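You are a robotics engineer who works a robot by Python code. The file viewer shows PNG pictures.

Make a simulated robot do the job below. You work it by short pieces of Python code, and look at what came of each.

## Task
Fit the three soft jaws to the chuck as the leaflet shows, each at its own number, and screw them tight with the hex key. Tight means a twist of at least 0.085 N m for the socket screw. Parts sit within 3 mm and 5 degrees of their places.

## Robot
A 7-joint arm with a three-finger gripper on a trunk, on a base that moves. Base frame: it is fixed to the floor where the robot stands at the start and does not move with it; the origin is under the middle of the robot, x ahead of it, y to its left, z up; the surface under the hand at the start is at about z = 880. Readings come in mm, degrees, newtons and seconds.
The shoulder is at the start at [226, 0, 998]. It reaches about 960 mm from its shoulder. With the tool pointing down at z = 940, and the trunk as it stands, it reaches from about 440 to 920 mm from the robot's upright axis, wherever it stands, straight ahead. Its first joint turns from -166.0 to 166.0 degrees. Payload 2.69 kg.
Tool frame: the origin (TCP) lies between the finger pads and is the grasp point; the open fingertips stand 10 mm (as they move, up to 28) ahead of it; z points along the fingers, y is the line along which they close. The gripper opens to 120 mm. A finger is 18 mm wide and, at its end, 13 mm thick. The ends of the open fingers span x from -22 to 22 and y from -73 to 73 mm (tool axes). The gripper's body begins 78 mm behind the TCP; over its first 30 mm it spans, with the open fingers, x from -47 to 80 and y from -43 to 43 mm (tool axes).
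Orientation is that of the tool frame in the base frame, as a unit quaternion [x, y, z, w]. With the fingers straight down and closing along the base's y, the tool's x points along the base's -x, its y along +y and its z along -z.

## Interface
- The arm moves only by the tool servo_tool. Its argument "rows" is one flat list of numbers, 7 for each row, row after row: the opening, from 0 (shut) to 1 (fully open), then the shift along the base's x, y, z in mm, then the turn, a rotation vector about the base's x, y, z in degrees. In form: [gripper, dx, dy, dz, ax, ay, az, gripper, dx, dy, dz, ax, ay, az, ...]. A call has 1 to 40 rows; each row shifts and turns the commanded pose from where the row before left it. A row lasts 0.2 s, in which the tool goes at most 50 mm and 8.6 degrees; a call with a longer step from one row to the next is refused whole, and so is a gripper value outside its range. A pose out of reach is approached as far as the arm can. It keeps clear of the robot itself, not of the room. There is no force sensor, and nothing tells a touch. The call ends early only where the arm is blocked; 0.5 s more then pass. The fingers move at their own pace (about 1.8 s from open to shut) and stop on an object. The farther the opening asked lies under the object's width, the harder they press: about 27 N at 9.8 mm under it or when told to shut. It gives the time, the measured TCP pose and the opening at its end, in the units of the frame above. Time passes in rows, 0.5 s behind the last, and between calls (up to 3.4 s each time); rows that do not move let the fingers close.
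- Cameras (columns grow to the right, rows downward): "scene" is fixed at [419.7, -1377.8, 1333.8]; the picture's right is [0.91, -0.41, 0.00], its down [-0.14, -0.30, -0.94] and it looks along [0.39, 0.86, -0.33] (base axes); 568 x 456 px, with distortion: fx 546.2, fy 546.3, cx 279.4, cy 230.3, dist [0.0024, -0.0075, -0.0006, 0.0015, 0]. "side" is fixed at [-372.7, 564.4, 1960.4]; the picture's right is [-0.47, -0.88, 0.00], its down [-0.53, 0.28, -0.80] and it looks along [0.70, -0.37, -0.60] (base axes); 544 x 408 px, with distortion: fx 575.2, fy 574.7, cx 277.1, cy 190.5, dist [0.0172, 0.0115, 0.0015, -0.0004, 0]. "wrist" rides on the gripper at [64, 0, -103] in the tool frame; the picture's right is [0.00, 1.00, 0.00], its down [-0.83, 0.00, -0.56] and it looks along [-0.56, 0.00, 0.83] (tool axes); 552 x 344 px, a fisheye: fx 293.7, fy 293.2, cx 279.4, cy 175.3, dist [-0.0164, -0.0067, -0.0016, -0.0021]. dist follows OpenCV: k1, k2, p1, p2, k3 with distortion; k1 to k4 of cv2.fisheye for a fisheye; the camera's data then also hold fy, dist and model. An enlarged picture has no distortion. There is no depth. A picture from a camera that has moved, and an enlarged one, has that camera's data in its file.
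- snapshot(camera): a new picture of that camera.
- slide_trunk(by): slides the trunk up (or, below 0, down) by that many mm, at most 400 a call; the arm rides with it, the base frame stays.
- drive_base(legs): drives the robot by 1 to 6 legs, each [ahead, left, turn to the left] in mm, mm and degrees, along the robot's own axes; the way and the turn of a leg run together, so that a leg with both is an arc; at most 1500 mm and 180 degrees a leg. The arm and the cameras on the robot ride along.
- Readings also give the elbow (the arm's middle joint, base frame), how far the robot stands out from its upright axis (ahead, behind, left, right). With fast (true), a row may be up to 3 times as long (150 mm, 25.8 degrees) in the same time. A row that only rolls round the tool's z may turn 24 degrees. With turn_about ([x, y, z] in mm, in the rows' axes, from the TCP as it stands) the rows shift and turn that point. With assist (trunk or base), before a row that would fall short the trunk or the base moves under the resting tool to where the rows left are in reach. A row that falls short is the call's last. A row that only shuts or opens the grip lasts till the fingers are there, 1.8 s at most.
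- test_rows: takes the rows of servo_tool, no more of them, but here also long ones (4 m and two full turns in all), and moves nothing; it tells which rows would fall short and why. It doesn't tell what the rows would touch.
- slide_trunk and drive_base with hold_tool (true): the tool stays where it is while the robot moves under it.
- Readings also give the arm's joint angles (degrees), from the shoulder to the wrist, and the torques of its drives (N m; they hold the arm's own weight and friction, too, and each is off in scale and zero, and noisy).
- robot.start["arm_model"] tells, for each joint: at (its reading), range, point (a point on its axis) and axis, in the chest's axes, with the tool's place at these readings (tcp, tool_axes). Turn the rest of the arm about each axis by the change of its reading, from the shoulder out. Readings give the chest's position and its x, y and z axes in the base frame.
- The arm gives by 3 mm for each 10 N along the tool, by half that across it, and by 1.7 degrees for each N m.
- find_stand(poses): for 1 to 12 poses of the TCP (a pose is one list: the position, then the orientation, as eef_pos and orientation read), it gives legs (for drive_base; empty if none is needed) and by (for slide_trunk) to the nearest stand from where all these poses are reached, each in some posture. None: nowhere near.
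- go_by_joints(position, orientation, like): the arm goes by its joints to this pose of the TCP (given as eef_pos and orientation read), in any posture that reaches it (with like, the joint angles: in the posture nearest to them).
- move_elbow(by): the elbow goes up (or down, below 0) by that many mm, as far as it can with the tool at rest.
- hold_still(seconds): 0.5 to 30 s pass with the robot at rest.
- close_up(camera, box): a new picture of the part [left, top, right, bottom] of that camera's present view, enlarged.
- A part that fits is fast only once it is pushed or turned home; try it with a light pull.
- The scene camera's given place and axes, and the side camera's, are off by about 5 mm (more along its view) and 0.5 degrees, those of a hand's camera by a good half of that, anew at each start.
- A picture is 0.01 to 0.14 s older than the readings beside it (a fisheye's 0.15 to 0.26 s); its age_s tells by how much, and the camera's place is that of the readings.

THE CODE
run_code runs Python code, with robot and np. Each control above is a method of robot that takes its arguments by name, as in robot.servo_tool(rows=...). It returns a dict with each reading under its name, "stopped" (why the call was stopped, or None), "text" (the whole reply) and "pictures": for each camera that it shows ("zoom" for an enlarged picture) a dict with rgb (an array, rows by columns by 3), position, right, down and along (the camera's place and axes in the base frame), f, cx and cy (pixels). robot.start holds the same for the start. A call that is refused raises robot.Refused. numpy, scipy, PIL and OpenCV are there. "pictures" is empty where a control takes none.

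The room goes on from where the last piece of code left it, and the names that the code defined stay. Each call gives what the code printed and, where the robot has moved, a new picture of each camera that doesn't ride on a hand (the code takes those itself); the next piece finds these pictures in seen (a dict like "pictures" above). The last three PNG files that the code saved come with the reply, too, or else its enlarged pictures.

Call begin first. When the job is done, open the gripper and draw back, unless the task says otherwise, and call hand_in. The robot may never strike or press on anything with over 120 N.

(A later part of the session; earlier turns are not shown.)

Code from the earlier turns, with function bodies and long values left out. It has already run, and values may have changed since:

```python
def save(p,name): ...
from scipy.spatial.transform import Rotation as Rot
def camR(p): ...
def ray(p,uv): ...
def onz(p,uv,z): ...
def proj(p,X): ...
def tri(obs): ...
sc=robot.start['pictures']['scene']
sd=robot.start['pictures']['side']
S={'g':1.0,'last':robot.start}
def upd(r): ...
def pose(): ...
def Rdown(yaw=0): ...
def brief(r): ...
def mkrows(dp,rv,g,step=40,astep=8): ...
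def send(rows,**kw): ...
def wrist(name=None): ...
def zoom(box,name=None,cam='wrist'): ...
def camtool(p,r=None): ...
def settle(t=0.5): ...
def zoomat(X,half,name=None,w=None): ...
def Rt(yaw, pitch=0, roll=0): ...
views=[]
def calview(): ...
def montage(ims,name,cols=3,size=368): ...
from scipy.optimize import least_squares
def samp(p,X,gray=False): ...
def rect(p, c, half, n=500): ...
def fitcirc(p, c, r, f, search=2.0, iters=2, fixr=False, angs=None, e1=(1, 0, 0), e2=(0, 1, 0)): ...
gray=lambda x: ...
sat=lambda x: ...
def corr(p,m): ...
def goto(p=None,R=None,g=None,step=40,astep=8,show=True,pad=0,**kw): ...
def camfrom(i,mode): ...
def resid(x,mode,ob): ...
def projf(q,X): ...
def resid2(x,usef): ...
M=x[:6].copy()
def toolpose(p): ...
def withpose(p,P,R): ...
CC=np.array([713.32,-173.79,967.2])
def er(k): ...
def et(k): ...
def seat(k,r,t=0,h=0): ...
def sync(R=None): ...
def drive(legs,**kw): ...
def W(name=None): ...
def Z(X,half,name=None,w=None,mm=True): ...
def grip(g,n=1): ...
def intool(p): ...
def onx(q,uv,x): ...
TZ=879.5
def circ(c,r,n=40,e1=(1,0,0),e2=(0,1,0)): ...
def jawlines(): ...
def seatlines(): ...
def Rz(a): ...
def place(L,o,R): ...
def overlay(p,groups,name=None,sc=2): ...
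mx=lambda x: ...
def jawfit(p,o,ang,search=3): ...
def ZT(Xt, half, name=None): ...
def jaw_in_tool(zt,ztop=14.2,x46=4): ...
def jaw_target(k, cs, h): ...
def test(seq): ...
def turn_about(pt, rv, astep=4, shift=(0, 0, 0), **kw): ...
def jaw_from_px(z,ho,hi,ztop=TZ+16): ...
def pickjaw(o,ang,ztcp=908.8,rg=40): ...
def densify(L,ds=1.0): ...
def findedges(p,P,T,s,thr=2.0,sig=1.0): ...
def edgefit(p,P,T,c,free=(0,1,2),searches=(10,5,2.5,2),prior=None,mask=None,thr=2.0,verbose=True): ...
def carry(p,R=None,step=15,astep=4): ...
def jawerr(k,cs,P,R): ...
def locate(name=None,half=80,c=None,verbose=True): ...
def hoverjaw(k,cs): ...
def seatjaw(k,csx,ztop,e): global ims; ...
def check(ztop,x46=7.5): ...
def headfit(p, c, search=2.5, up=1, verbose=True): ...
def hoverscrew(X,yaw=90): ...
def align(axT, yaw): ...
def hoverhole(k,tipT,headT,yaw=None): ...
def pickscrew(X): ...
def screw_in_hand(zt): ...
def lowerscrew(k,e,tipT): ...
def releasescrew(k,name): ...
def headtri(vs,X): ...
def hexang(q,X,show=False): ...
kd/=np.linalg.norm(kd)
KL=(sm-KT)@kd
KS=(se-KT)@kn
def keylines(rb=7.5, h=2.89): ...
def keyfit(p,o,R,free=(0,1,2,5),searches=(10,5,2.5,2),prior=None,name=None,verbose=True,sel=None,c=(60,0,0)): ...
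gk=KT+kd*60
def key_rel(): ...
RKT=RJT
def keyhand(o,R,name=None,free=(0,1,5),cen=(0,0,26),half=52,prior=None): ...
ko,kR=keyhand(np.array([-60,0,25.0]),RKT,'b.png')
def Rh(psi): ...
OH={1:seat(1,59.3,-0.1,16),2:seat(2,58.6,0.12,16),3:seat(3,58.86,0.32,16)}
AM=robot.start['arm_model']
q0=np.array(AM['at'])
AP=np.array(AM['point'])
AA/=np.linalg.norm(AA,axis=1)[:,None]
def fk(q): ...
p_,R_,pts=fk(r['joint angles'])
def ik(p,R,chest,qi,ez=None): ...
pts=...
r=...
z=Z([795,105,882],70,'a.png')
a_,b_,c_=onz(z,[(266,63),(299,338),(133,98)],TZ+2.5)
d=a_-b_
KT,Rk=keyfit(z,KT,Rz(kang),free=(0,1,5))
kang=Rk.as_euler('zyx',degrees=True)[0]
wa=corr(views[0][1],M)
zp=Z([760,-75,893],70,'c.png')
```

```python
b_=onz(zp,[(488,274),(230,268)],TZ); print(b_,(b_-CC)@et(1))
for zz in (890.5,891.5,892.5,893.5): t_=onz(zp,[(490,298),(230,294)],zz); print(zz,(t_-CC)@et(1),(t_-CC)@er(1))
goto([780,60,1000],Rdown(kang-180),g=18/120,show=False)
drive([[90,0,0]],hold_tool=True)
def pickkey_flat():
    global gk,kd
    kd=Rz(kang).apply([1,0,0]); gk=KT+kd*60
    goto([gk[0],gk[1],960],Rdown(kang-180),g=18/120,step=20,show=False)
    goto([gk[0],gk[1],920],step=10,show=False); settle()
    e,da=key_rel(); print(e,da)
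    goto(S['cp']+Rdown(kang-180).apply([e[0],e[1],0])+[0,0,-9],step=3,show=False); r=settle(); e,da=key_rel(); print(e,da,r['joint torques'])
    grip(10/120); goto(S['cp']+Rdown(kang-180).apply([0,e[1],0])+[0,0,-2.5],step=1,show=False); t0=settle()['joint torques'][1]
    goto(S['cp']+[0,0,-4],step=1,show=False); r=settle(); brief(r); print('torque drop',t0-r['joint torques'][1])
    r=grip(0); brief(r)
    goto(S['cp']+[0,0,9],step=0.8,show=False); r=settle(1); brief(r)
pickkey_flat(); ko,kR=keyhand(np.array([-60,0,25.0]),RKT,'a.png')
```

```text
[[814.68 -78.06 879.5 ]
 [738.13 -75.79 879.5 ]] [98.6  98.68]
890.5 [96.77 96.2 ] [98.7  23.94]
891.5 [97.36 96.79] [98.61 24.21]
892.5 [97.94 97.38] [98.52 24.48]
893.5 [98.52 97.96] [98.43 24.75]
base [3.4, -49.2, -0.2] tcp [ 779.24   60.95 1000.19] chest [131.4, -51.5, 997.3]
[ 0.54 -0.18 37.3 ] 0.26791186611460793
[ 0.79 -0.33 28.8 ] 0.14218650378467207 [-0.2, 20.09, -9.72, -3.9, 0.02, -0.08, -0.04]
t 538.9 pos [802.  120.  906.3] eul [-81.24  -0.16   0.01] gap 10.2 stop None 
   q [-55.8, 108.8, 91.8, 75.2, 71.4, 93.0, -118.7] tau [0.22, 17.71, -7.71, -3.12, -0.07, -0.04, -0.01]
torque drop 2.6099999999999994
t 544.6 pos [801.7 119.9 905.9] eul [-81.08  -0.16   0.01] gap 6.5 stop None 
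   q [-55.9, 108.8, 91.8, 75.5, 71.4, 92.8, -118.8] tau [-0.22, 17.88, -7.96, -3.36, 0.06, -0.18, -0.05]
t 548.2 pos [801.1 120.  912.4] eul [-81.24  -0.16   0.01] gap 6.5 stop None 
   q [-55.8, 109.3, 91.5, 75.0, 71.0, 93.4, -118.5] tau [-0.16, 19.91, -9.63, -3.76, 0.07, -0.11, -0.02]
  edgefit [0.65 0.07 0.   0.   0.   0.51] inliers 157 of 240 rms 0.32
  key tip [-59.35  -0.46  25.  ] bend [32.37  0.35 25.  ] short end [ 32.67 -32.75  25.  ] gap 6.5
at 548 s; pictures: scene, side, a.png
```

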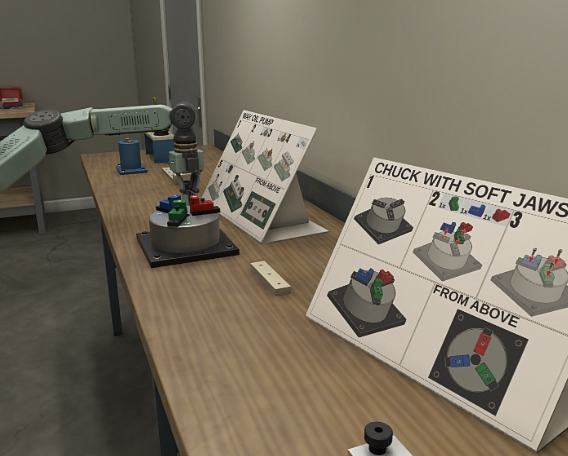

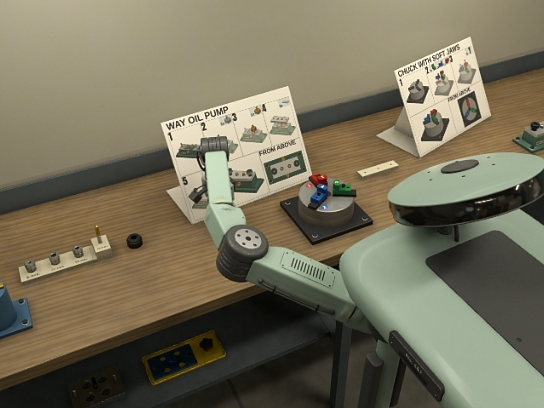

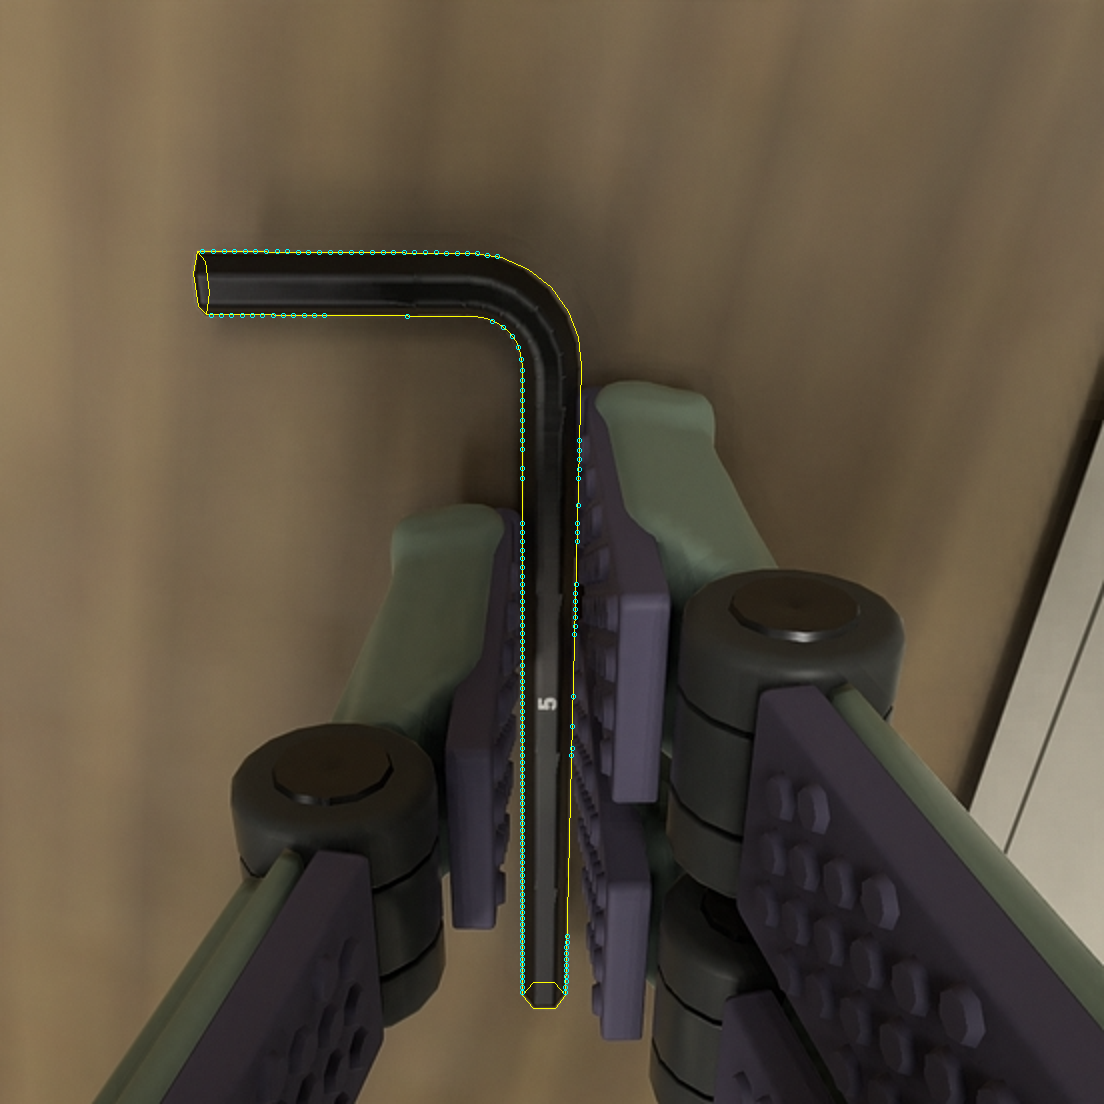

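```python
carry([750,70,915],step=6); carry(None,Rdown(185),astep=4); carry([750,30,917],Rdown(88.35),astep=4); print(S['last']['finger_gap'])
s=9.3; Rr=Rt(88.35,s); tipw=seat(1,35,184.8); tipw[2]=TZ+2.5
pr=tipw-Rr.apply(ko); print(pr)
carry([pr[0],pr[1]+25,pr[2]+8],Rr,step=6,astep=2); carry(pr+[0,0,6],step=5); r=settle(); brief(r); print(r['elbow'])
keyhand(ko,kR); z=Z(tipw+[0,-70,10],45,'a.png'); W('b.png'); 
```

```text
6.5
[751.6  -44.56 916.26]
t 566.9 pos [751.1 -44.3 923.6] eul [87.75  0.34 -9.08] gap 6.5 stop None 
   q [-52.8, 101.7, 77.6, 93.1, 70.6, 95.4, 48.3] tau [-0.31, 17.35, -10.71, -2.95, -0.17, -0.29, -0.01]
[472.7, 205.6, 1073.6]
  edgefit [ 0.1  -0.21  0.    0.    0.   -0.24] inliers 170 of 243 rms 0.36
  key tip [-59.24  -0.42  25.  ] bend [32.48  0.01 25.  ] short end [ 32.63 -33.09  25.  ] gap 6.5
at 567 s; pictures: scene, side, a.png, b.png
```

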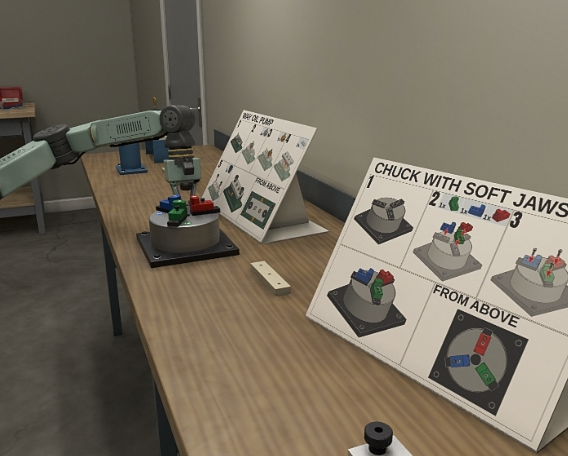

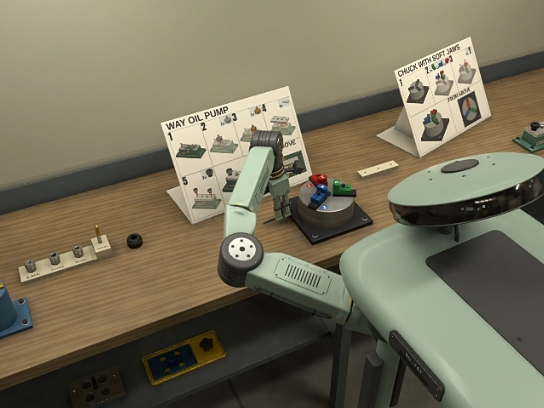

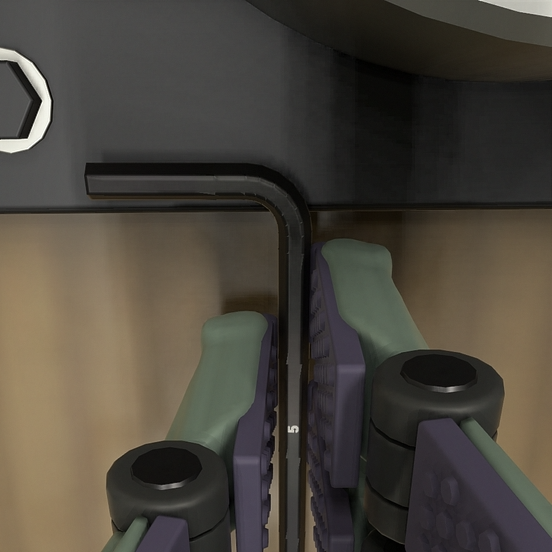

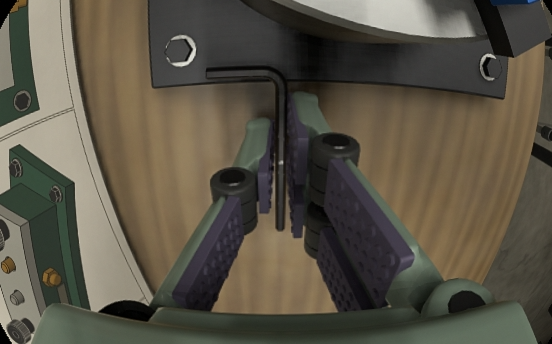

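```python
goto(S['cp']+[0,0,-6],step=1,show=False); r=settle(); brief(r); keyhand(ko,kR)
grip(14/120); settle(1); ko2,kR2=keyhand(ko,kR,'a.png')
```

```text
t 568.8 pos [752.4 -45.3 919. ] eul [87.75  0.34 -9.08] gap 6.5 stop None 
   q [-52.9, 101.3, 78.0, 93.4, 71.0, 94.9, 48.3] tau [-0.15, 17.2, -10.62, -2.89, -0.17, -0.3, -0.04]
  edgefit [ 0.05 -0.03  0.    0.    0.   -0.02] inliers 183 of 238 rms 0.38
  key tip [-59.29  -0.47  25.  ] bend [32.43  0.31 25.  ] short end [ 32.71 -32.79  25.  ] gap 6.5
  edgefit [ 0.05 -0.05  0.    0.    0.   -0.13] inliers 164 of 233 rms 0.4
  key tip [-59.3   -0.37  25.  ] bend [32.42  0.23 25.  ] short end [ 32.64 -32.87  25.  ] gap 14.3
at 571 s; pictures: scene, side, a.png
```

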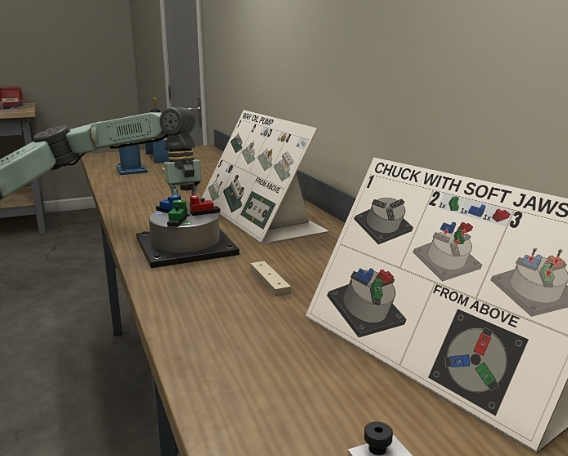

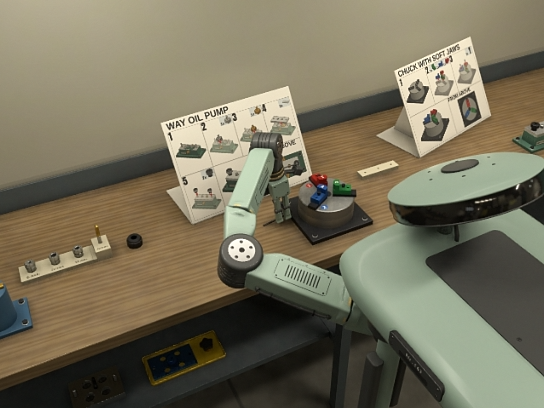

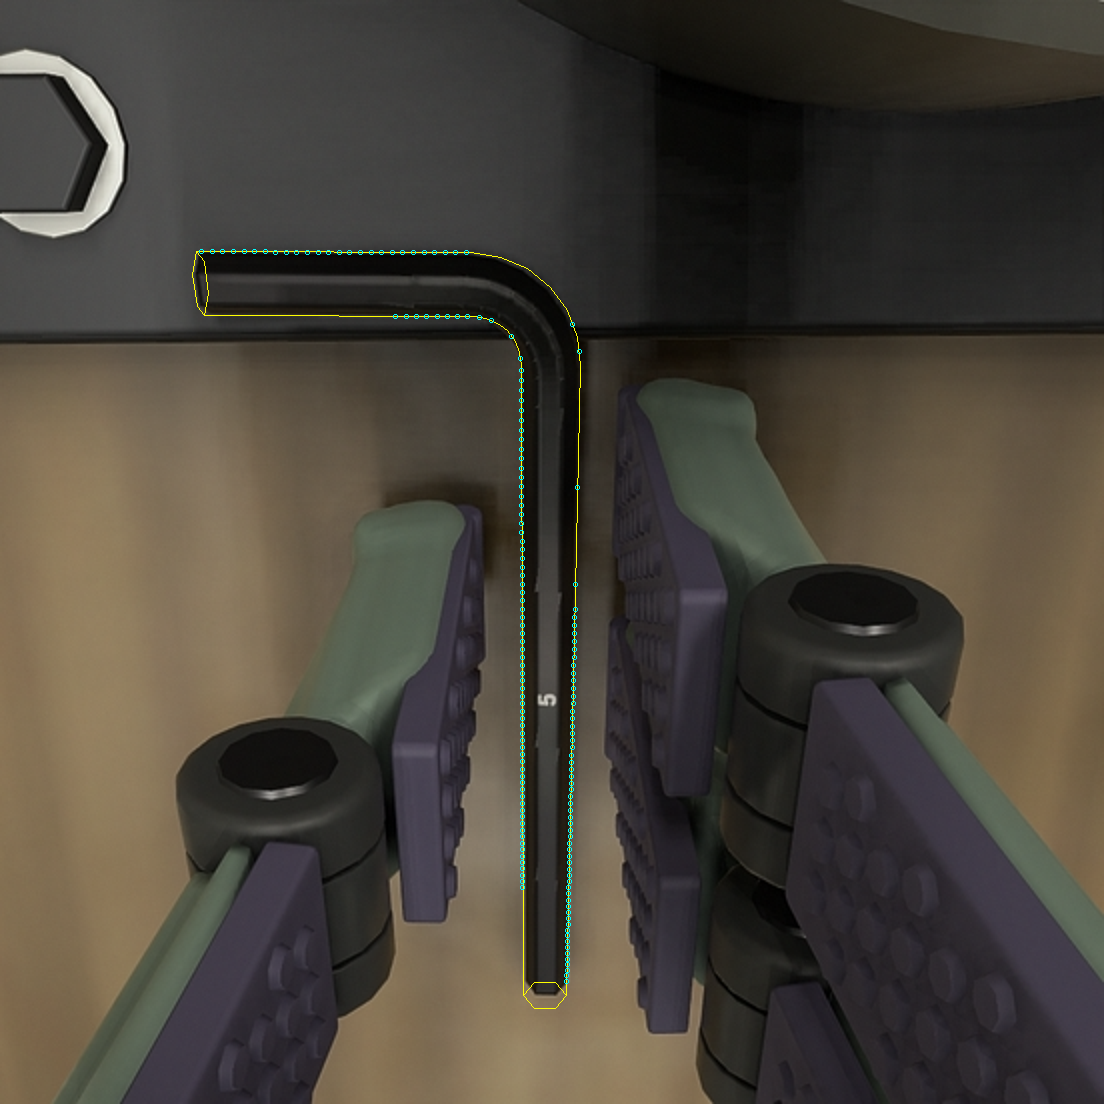

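```python
goto(S['cp']+Rr.apply([-0.5,0,6.5]),step=1.5,show=False); r=settle(); brief(r)
grip(9/120); r=grip(0); brief(r)
goto(S['cp']+[0,3,8],step=1.5,show=False); goto(S['cp']+[0,25,10],step=5,show=False); r=settle(1); brief(r)
PK,TK=densify(keylines()[:2]+[np.array([[0,2.89,0],[0,1.44,2.5],[0,-1.44,2.5],[0,-2.89,0]]),np.array([[KL+2.89,KS,0],[KL,KS+0.1,-2.5],[KL-2.89,KS,0]])],0.7)
ko,kR=keyhand(np.array([-58.8,0,21.4]),Rot.from_euler('y',1.8,degrees=True)*RKT,'a.png',free=(0,1,2,3,4,5),cen=(0,0,20),prior=[0.3,0.3,1,0.3,1,0.3])
```

```text
t 572.6 pos [750.9 -45.  910.8] eul [87.75  0.34 -9.08] gap 14.3 stop None 
   q [-53.0, 100.8, 78.5, 93.8, 71.5, 94.4, 48.2] tau [0.04, 17.7, -10.71, -2.66, -0.18, -0.29, -0.03]
t 575.0 pos [751.  -45.  910.8] eul [87.75  0.34 -9.08] gap 6.1 stop None 
   q [-53.0, 100.8, 78.5, 93.8, 71.5, 94.4, 48.2] tau [-0.21, 17.68, -10.81, -2.72, -0.19, -0.27, -0.03]
t 579.3 pos [751.7 -15.7 929.6] eul [87.75  0.34 -9.08] gap 6.1 stop None 
   q [-55.2, 101.7, 77.0, 91.9, 70.4, 96.6, 51.5] tau [-0.23, 17.88, -10.73, -2.99, -0.23, -0.29, -0.08]
  edgefit [-0.69 -0.05  3.63 -3.43 -2.51  0.41] inliers 299 of 358 rms 0.31
  key tip [-59.51  -0.45  22.41] bend [32.2   0.16 23.54] short end [ 32.39 -32.88  25.52] gap 6.1
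at 579 s; pictures: scene, side, a.png
```

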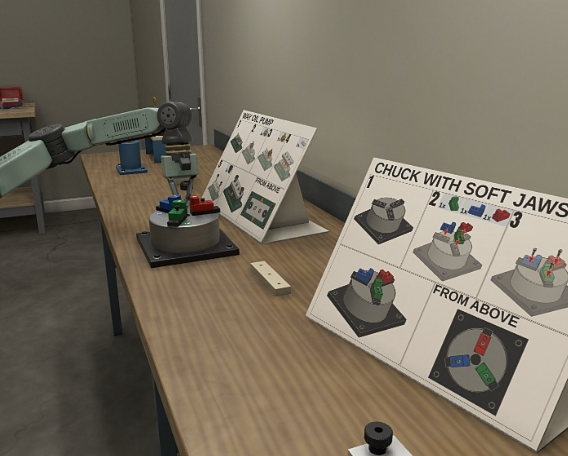

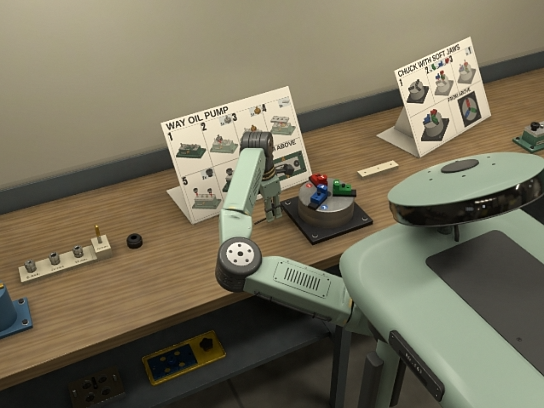

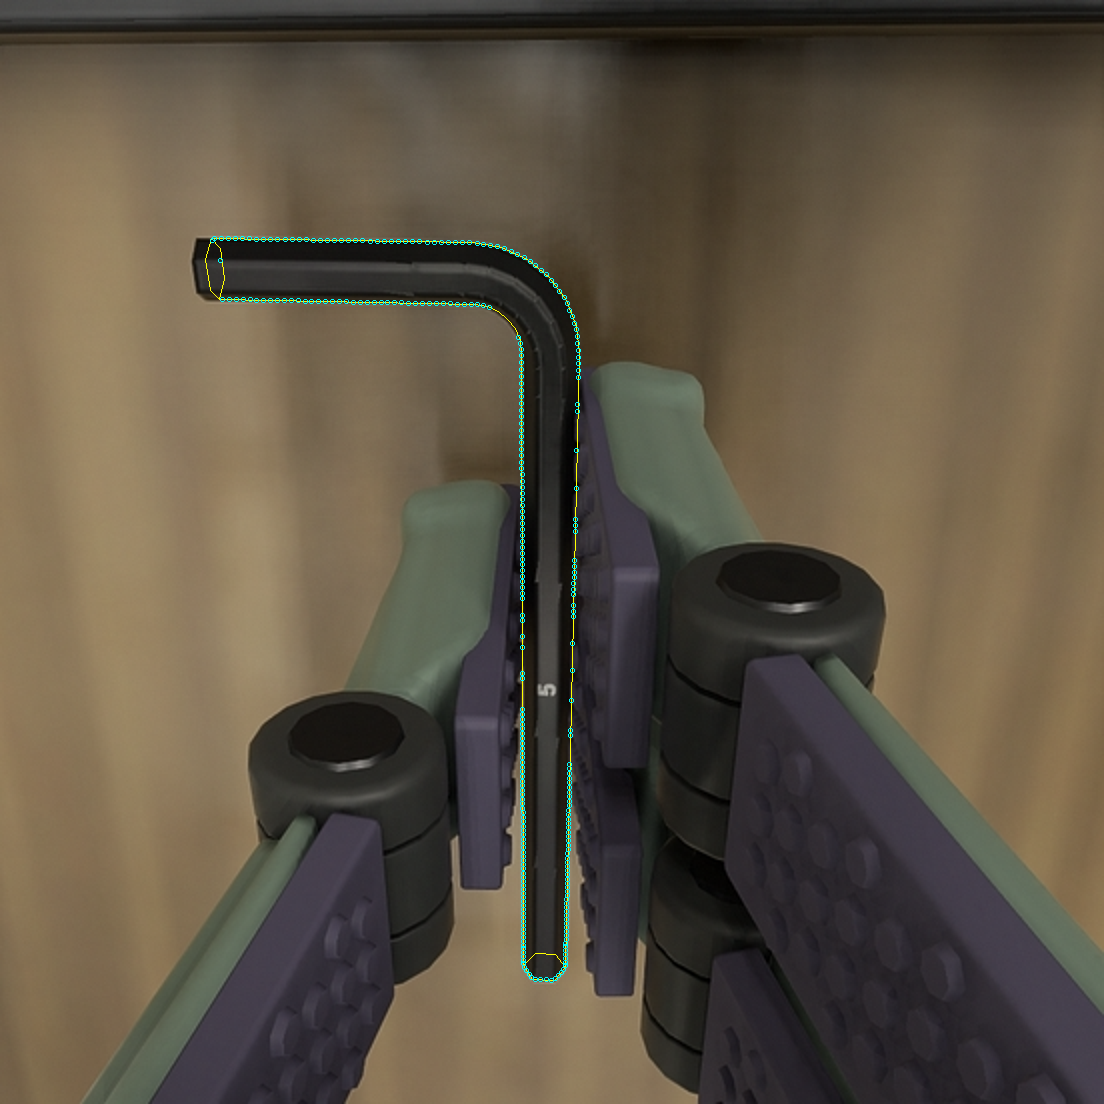

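```python
ko=np.array([-58.5,-0.4,21.4]); kR=Rot.from_euler('z',0.35,degrees=True)*Rot.from_euler('y',1.3,degrees=True)*RKT
for bx,by in ((3,-50),(0,-200),(-50,-300),(50,-300),(0,-400)):
  for psi in (-90,-70):
    R=Rh(psi); p=OH[2]-R.apply(ko)
    q,e,pts=ik(p,R,np.array([bx+126,by,997]),np.array([-70,105,85,90,-10,60,90.]),1110)
    print((bx,by),psi,np.round(q),round(e,2),pts[3].round(),pts[5].round())
R=Rh(-90); p=OH[2]-R.apply(ko); print(p,Rt(90,90).as_matrix().round(2))
test([([720,20,990],Rt(90,20)),([700,20,1000],Rt(90,45)),([690,10,1020],Rt(90,90)),([690,0,1075],R),(p+[0,0,30],R),(p+[0,0,-9],R),(p+[0,40,-9],R)]);
```

```text
(3, -50) -90 [-74. 109.  98. 105. -23.  63. 104.] 0.0 [ 356.  269. 1110.] [ 685.  135. 1042.]
(3, -50) -70 [-86. 109.  93. 123. -31.  38. 110.] 0.0 [ 285.  289. 1110.] [ 597.  119. 1042.]
(0, -200) -90 [-78. 110. 105.  87. -22.  86. 103.] 0.0 [ 330.  128. 1110.] [ 685.  135. 1042.]
(0, -200) -70 [-93. 109.  98. 106. -24.  61. 104.] 0.0 [ 243.  143. 1110.] [ 597.  119. 1042.]
(-50, -300) -90 [-62. 112. 127.  55. -35. 109. 105.] 0.0 [ 361.  -10. 1110.] [ 685.  135. 1042.]
(-50, -300) -70 [-83. 110. 108.  80. -26.  79. 103.] 0.0 [ 252.   35. 1110.] [ 597.  119. 1042.]
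(50, -300) -90 [-84. 110. 108.  80. -21. 100. 103.] 0.0 [ 343.   37. 1110.] [ 685.  135. 1042.]
(50, -300) -70 [-100.  109.  101.   97.  -21.   77.  103.] 0.0 [ 250.   43. 1110.] [ 597.  119. 1042.]
(0, -400) -90 [-49. 113. 180.  38. -73. 137. 113.] 0.38 [ 451. -137. 1103.] [ 683.  134. 1042.]
(0, -400) -70 [-84. 111. 116.  67. -29.  96. 104.] 0.0 [ 292.  -63. 1110.] [ 597.  119. 1042.]
[ 684.99 -100.88 1041.7 ] [[ 0. -1. -0.]
 [-0.  0. -1.]
 [ 1.  0. -0.]]
every row is in reach
at 579 s; pictures: scene, side
```

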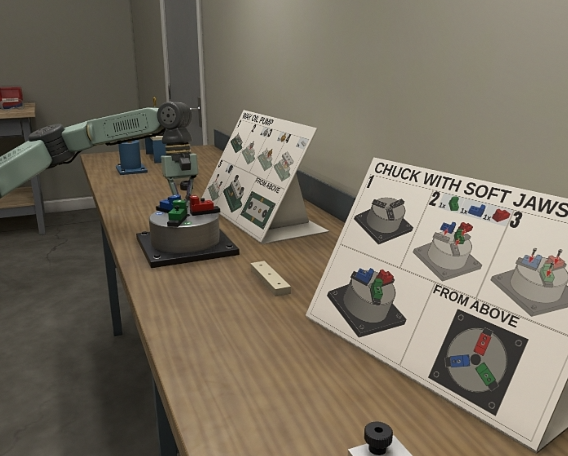

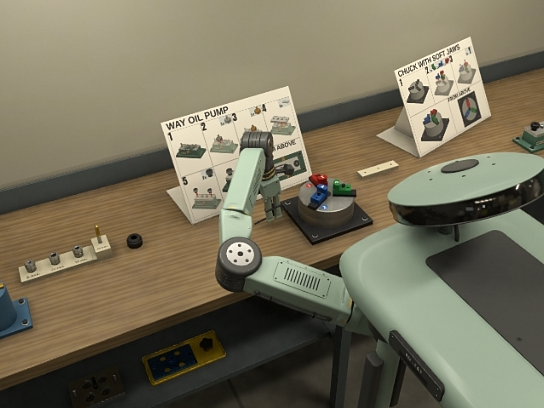

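```python
for pp,pit in (([720,10,950],15),([705,20,965],35),([695,20,985],55),([690,20,1000],72),([688,10,1010],90)):
    carry(pp,Rt(90,pit),step=8,astep=2.5); r=settle(); print(pit,r['finger_gap'],r['elbow'],r['joint angles'])
    if r['finger_gap']<4: break
zt=ZT([0,0,20],52)[0]; overlay(zt,[(place(keylines(),ko,kR),'yellow')],'a.png');
```

```text
15 6.1 [422.7, 249.2, 1073.8] [-62.8, 100.0, 72.2, 95.8, 65.7, 97.3, 51.8]
35 6.1 [396.2, 270.0, 1014.2] [-68.4, 90.6, 66.4, 94.4, 56.5, 95.4, 55.9]
55 6.1 [380.4, 274.9, 960.0] [-70.7, 80.9, 61.9, 92.7, 47.3, 92.9, 57.8]
72 6.1 [373.4, 269.3, 906.8] [-71.4, 72.1, 59.1, 92.1, 40.1, 90.1, 58.8]
90 6.1 [364.2, 248.7, 845.5] [-71.1, 62.6, 57.8, 93.4, 33.1, 84.7, 60.4]
at 592 s; pictures: scene, side, a.png
```

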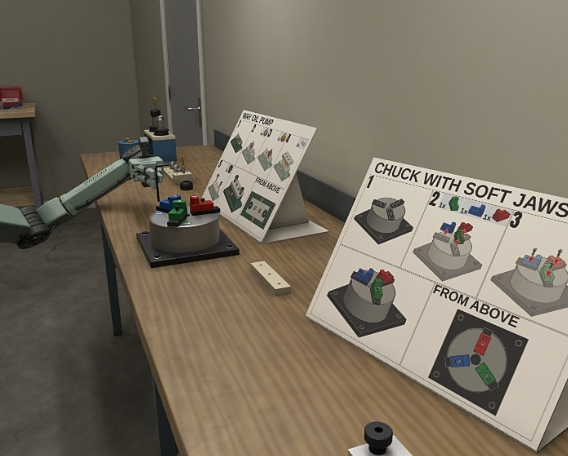

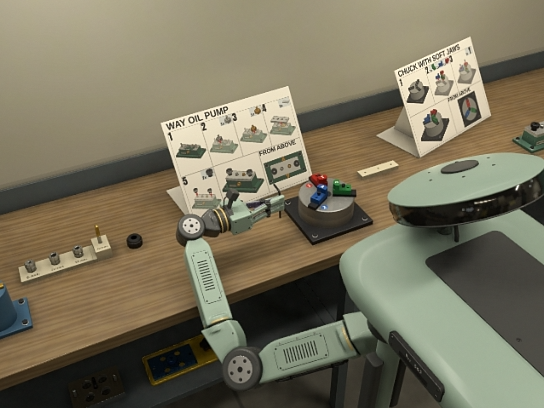

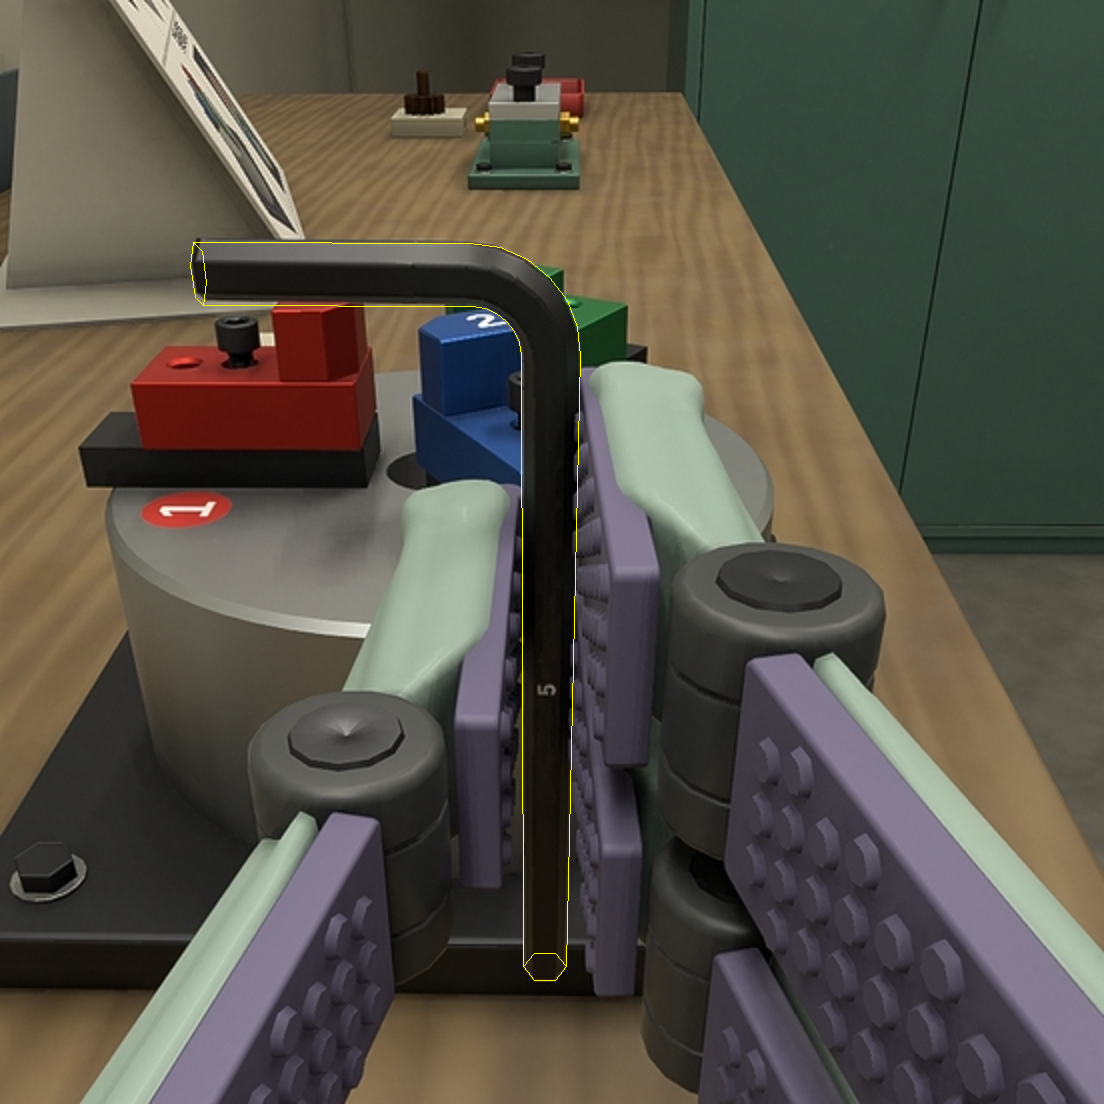

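```python
carry([688,10,1040],step=8)
for i in range(3):
    r=upd(robot.move_elbow(by=80)); print(r['elbow'],r['joint angles'],r['finger_gap'],r['stopped'])
sync(); print(S['cp'])
R=Rh(-90); p=OH[2]-R.apply(ko)
carry([p[0],-10,1075],R,step=8); carry(p+[0,0,25],step=8); carry(p+[0,0,8],step=4); r=settle(); brief(r); print(r['elbow'])
P,Rr,zc=locate('a.png'); print(P+Rr.apply(ko)-OH[2])
u=proj(sc,OH[2]+[0,0,8]); zoom([u[0]-20,u[1]-20,u[0]+24,u[1]+16],'b.png',cam='scene');
u=proj(sd,OH[2]+[0,0,8]); zoom([u[0]-20,u[1]-18,u[0]+20,u[1]+12],'c.png',cam='side');
```

```text
[343.3, 290.4, 948.9] [-77.7, 80.6, 74.6, 93.1, 12.6, 77.4, 74.5] 6.1 None
[331.5, 293.4, 1032.4] [-79.8, 96.2, 88.9, 93.0, -5.9, 76.6, 89.7] 6.1 None
[336.1, 274.8, 1114.1] [-78.2, 110.4, 103.2, 93.0, -22.5, 80.1, 104.2] 6.1 None
[ 689.35    9.76 1041.  ]
t 602.9 pos [ 683.8 -100.6 1049.6] eul [ 89.89   0.   -90.11] gap 6.1 stop None 
   q [-75.3, 106.5, 94.7, 105.6, -19.8, 61.8, 100.3] tau [-0.17, 14.8, -10.86, -3.69, -1.46, 0.19, -0.05]
[352.9, 275.3, 1096.0]
  edgefit [ 0.87 -0.38  0.9   0.81 -0.17 -0.19] inliers 324 of 434 rms 0.28
[-0.76 -0.81  6.17]
at 603 s; pictures: scene, side, a.png, b.png, c.png
```

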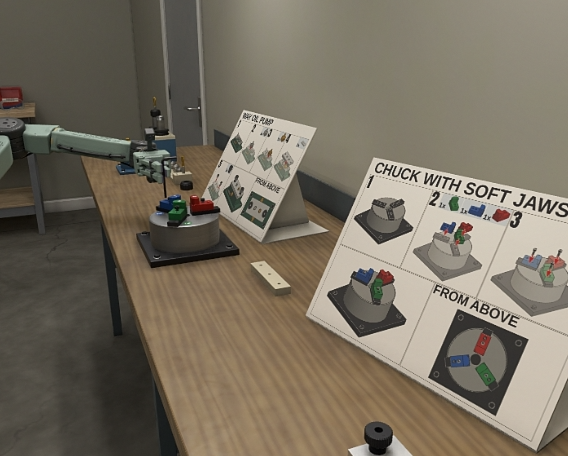

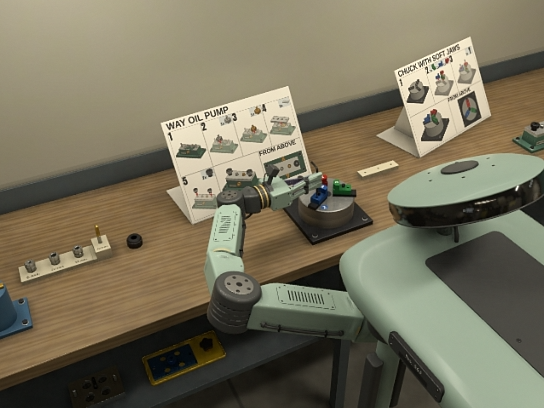

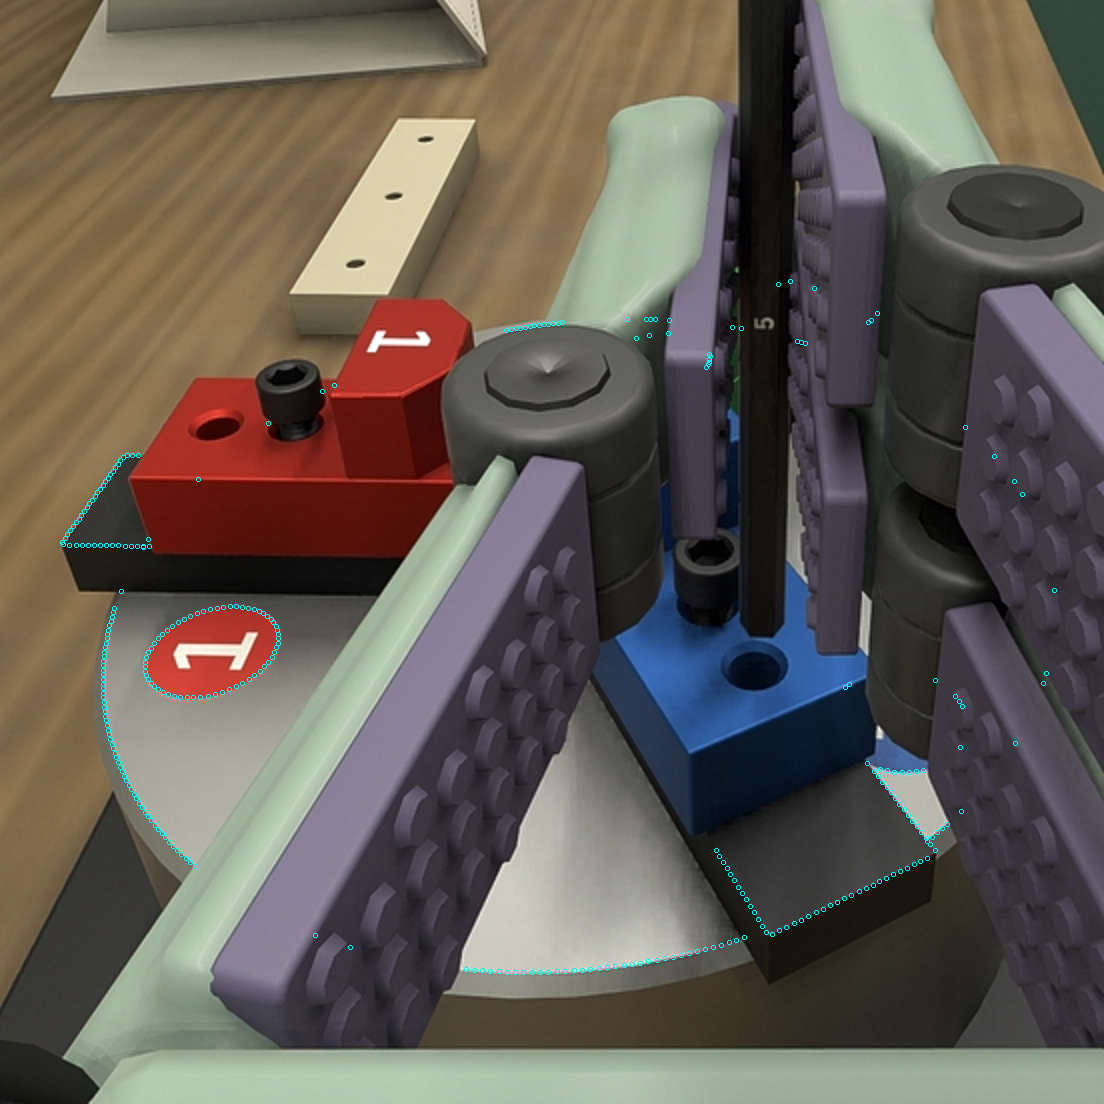

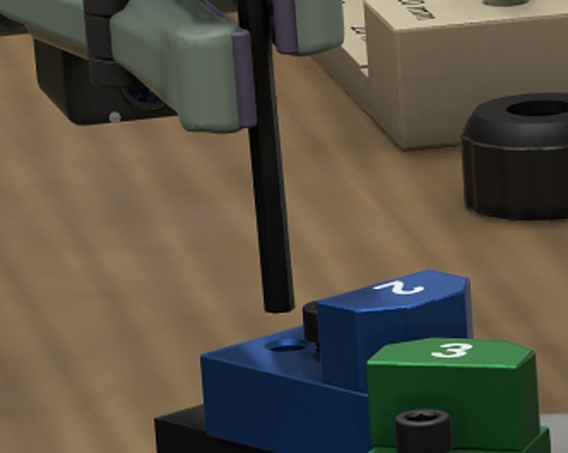

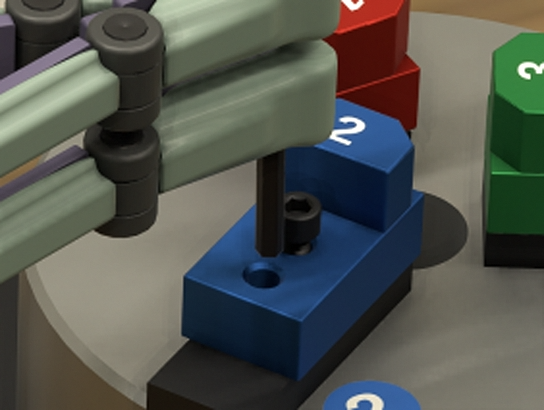

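```python
def tipviews(X,Xt,name='a.png',half=14):
    u=proj(sc,X); a=zoom([u[0]-6,u[1]-7,u[0]+14,u[1]+9],cam='scene')['rgb']
    u=proj(sd,X); b=zoom([u[0]-11,u[1]-9,u[0]+9,u[1]+6],cam='side')['rgb']
    c=ZT(Xt,half)[0]['rgb']; montage([a,b,c],name,3,500)
goto(S['cp']+[0.8,1.1,-4.5],step=1.5,show=False); settle()
P,Rr,zc=locate(); print(P+Rr.apply(ko)-OH[2]); tipviews(OH[2]+[0,0,3],ko)
```

```text
edgefit [-0.03 -0.68  1.88  0.87 -0.41 -0.15] inliers 338 of 452 rms 0.3
[0.07 0.95 2.75]
at 605 s; pictures: scene, side, a.png
```

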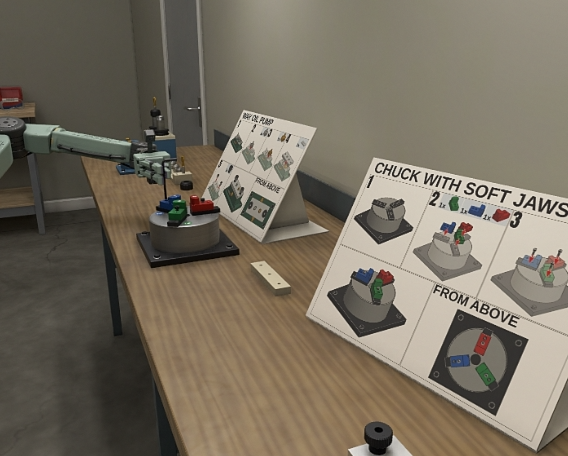

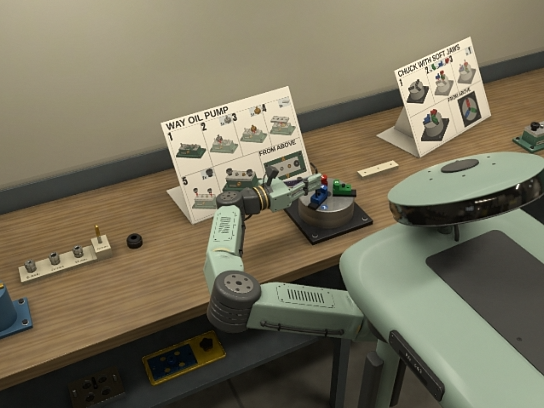

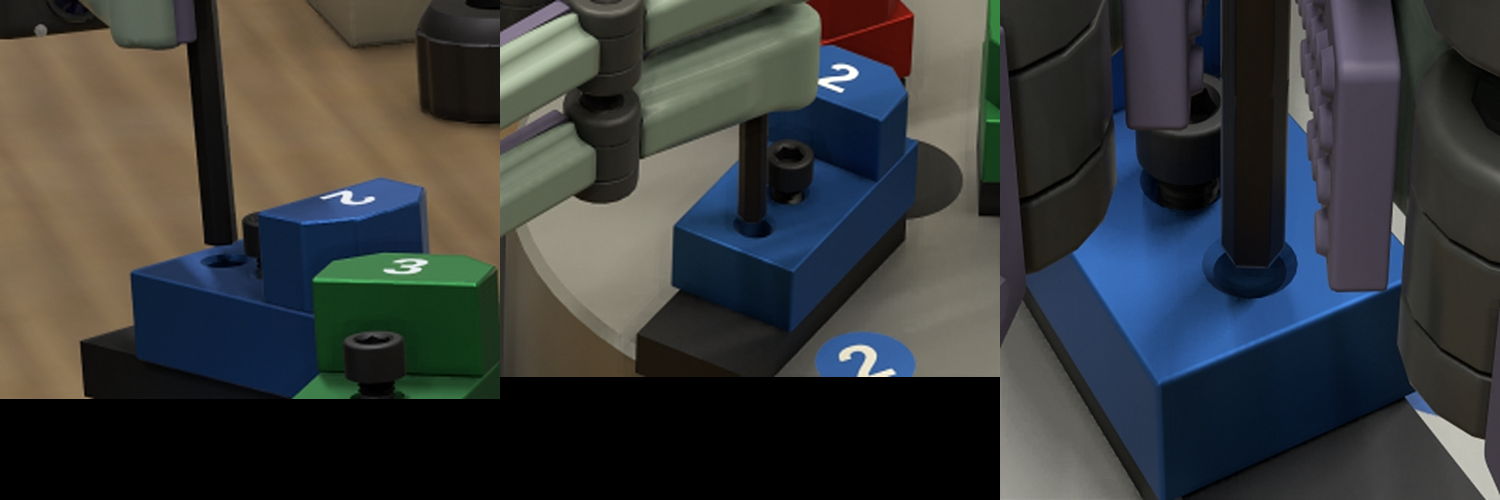

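```python
goto(S['cp']+[0.3,-0.6,-1.5],step=1.5,show=False); settle()
P,Rr,zc=locate(verbose=False); print(P+Rr.apply(ko)-OH[2])
goto(S['cp']+[0,0,-5],step=1,show=False); r=settle(); brief(r)
P,Rr,zc=locate(verbose=False); e=P+Rr.apply(ko)-OH[2]; print(e); tipviews(OH[2]+[0,0,3],ko)
zt=ZT([0,0,20],52)[0]; overlay(zt,[(place(keylines(),ko,kR),'yellow')],'b.png',1);
```

```text
[0.82 0.6  1.35]
t 607.5 pos [ 685.6 -100.1 1038.4] eul [ 89.66   0.   -90.11] gap 6.1 stop None 
   q [-74.9, 105.8, 96.2, 105.5, -19.3, 61.9, 101.7] tau [-0.04, 15.31, -11.27, -3.2, -1.45, 0.25, -0.05]
[ 0.68 -0.29 -5.18]
at 608 s; pictures: scene, side, a.png, b.png
```

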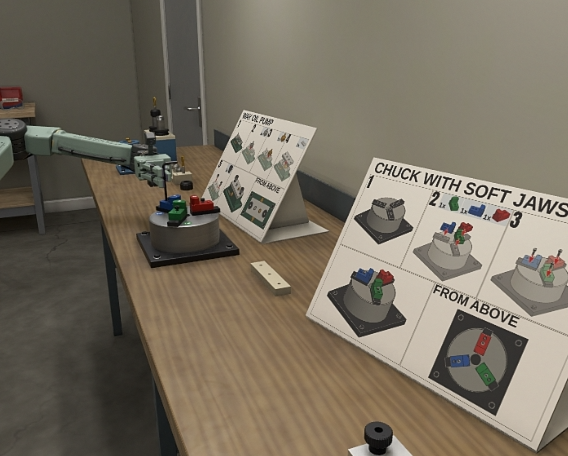

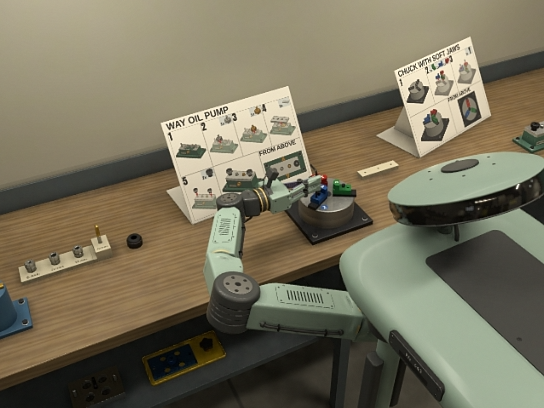

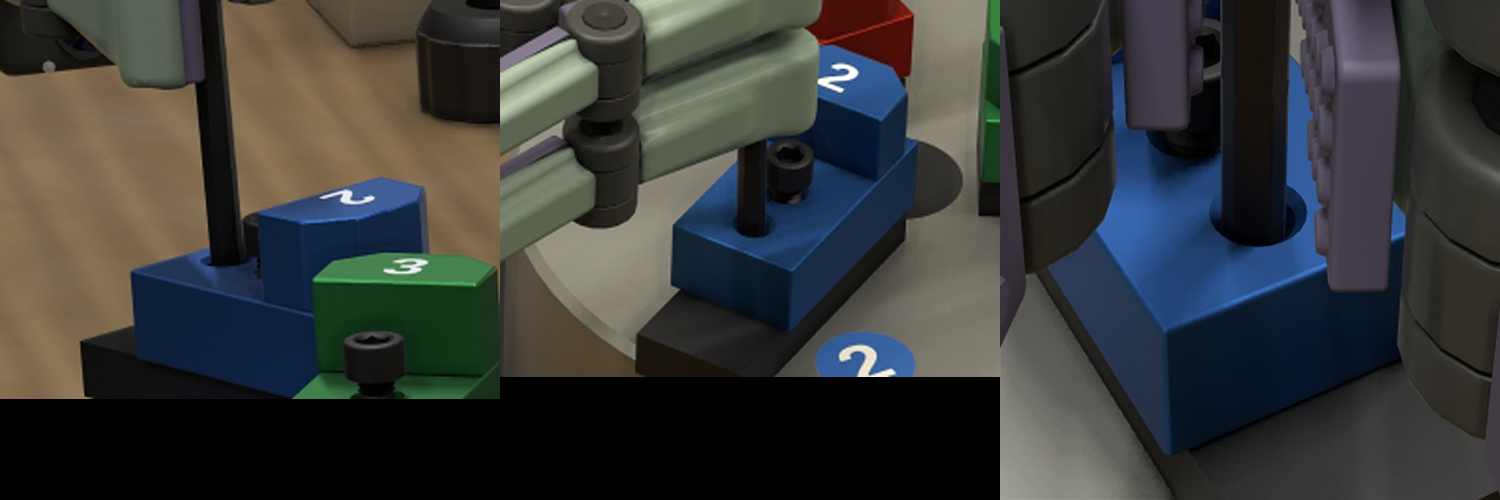

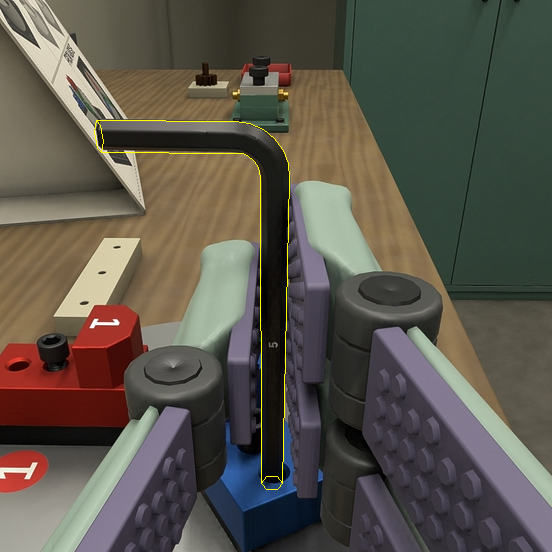

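```python
goto(S['cp']+[-0.3,0,-4.4],step=1,show=False); r=settle(); brief(r)
P,Rr,zc=locate(verbose=False); e=P+Rr.apply(ko)-OH[2]; print(e)
ims=[]
for g in (10,16,24,32):
    grip(g/120); ims.append(ZT([0,0,20],52)[0]['rgb'])
montage(ims,'a.png',2,500)
u=proj(sc,OH[2]+[0,0,40]); zoom([u[0]-25,u[1]-24,u[0]+40,u[1]+28],'b.png',cam='scene');
```

```text
t 609.1 pos [ 684.7 -100.9 1034.5] eul [ 89.66   0.23 -90.11] gap 6.1 stop None 
   q [-74.9, 105.4, 96.5, 105.5, -19.0, 61.8, 101.9] tau [-0.27, 15.02, -11.29, -3.12, -1.46, 0.21, -0.03]
[ 0.71  0.06 -8.61]
at 614 s; pictures: scene, side, a.png, b.png
```

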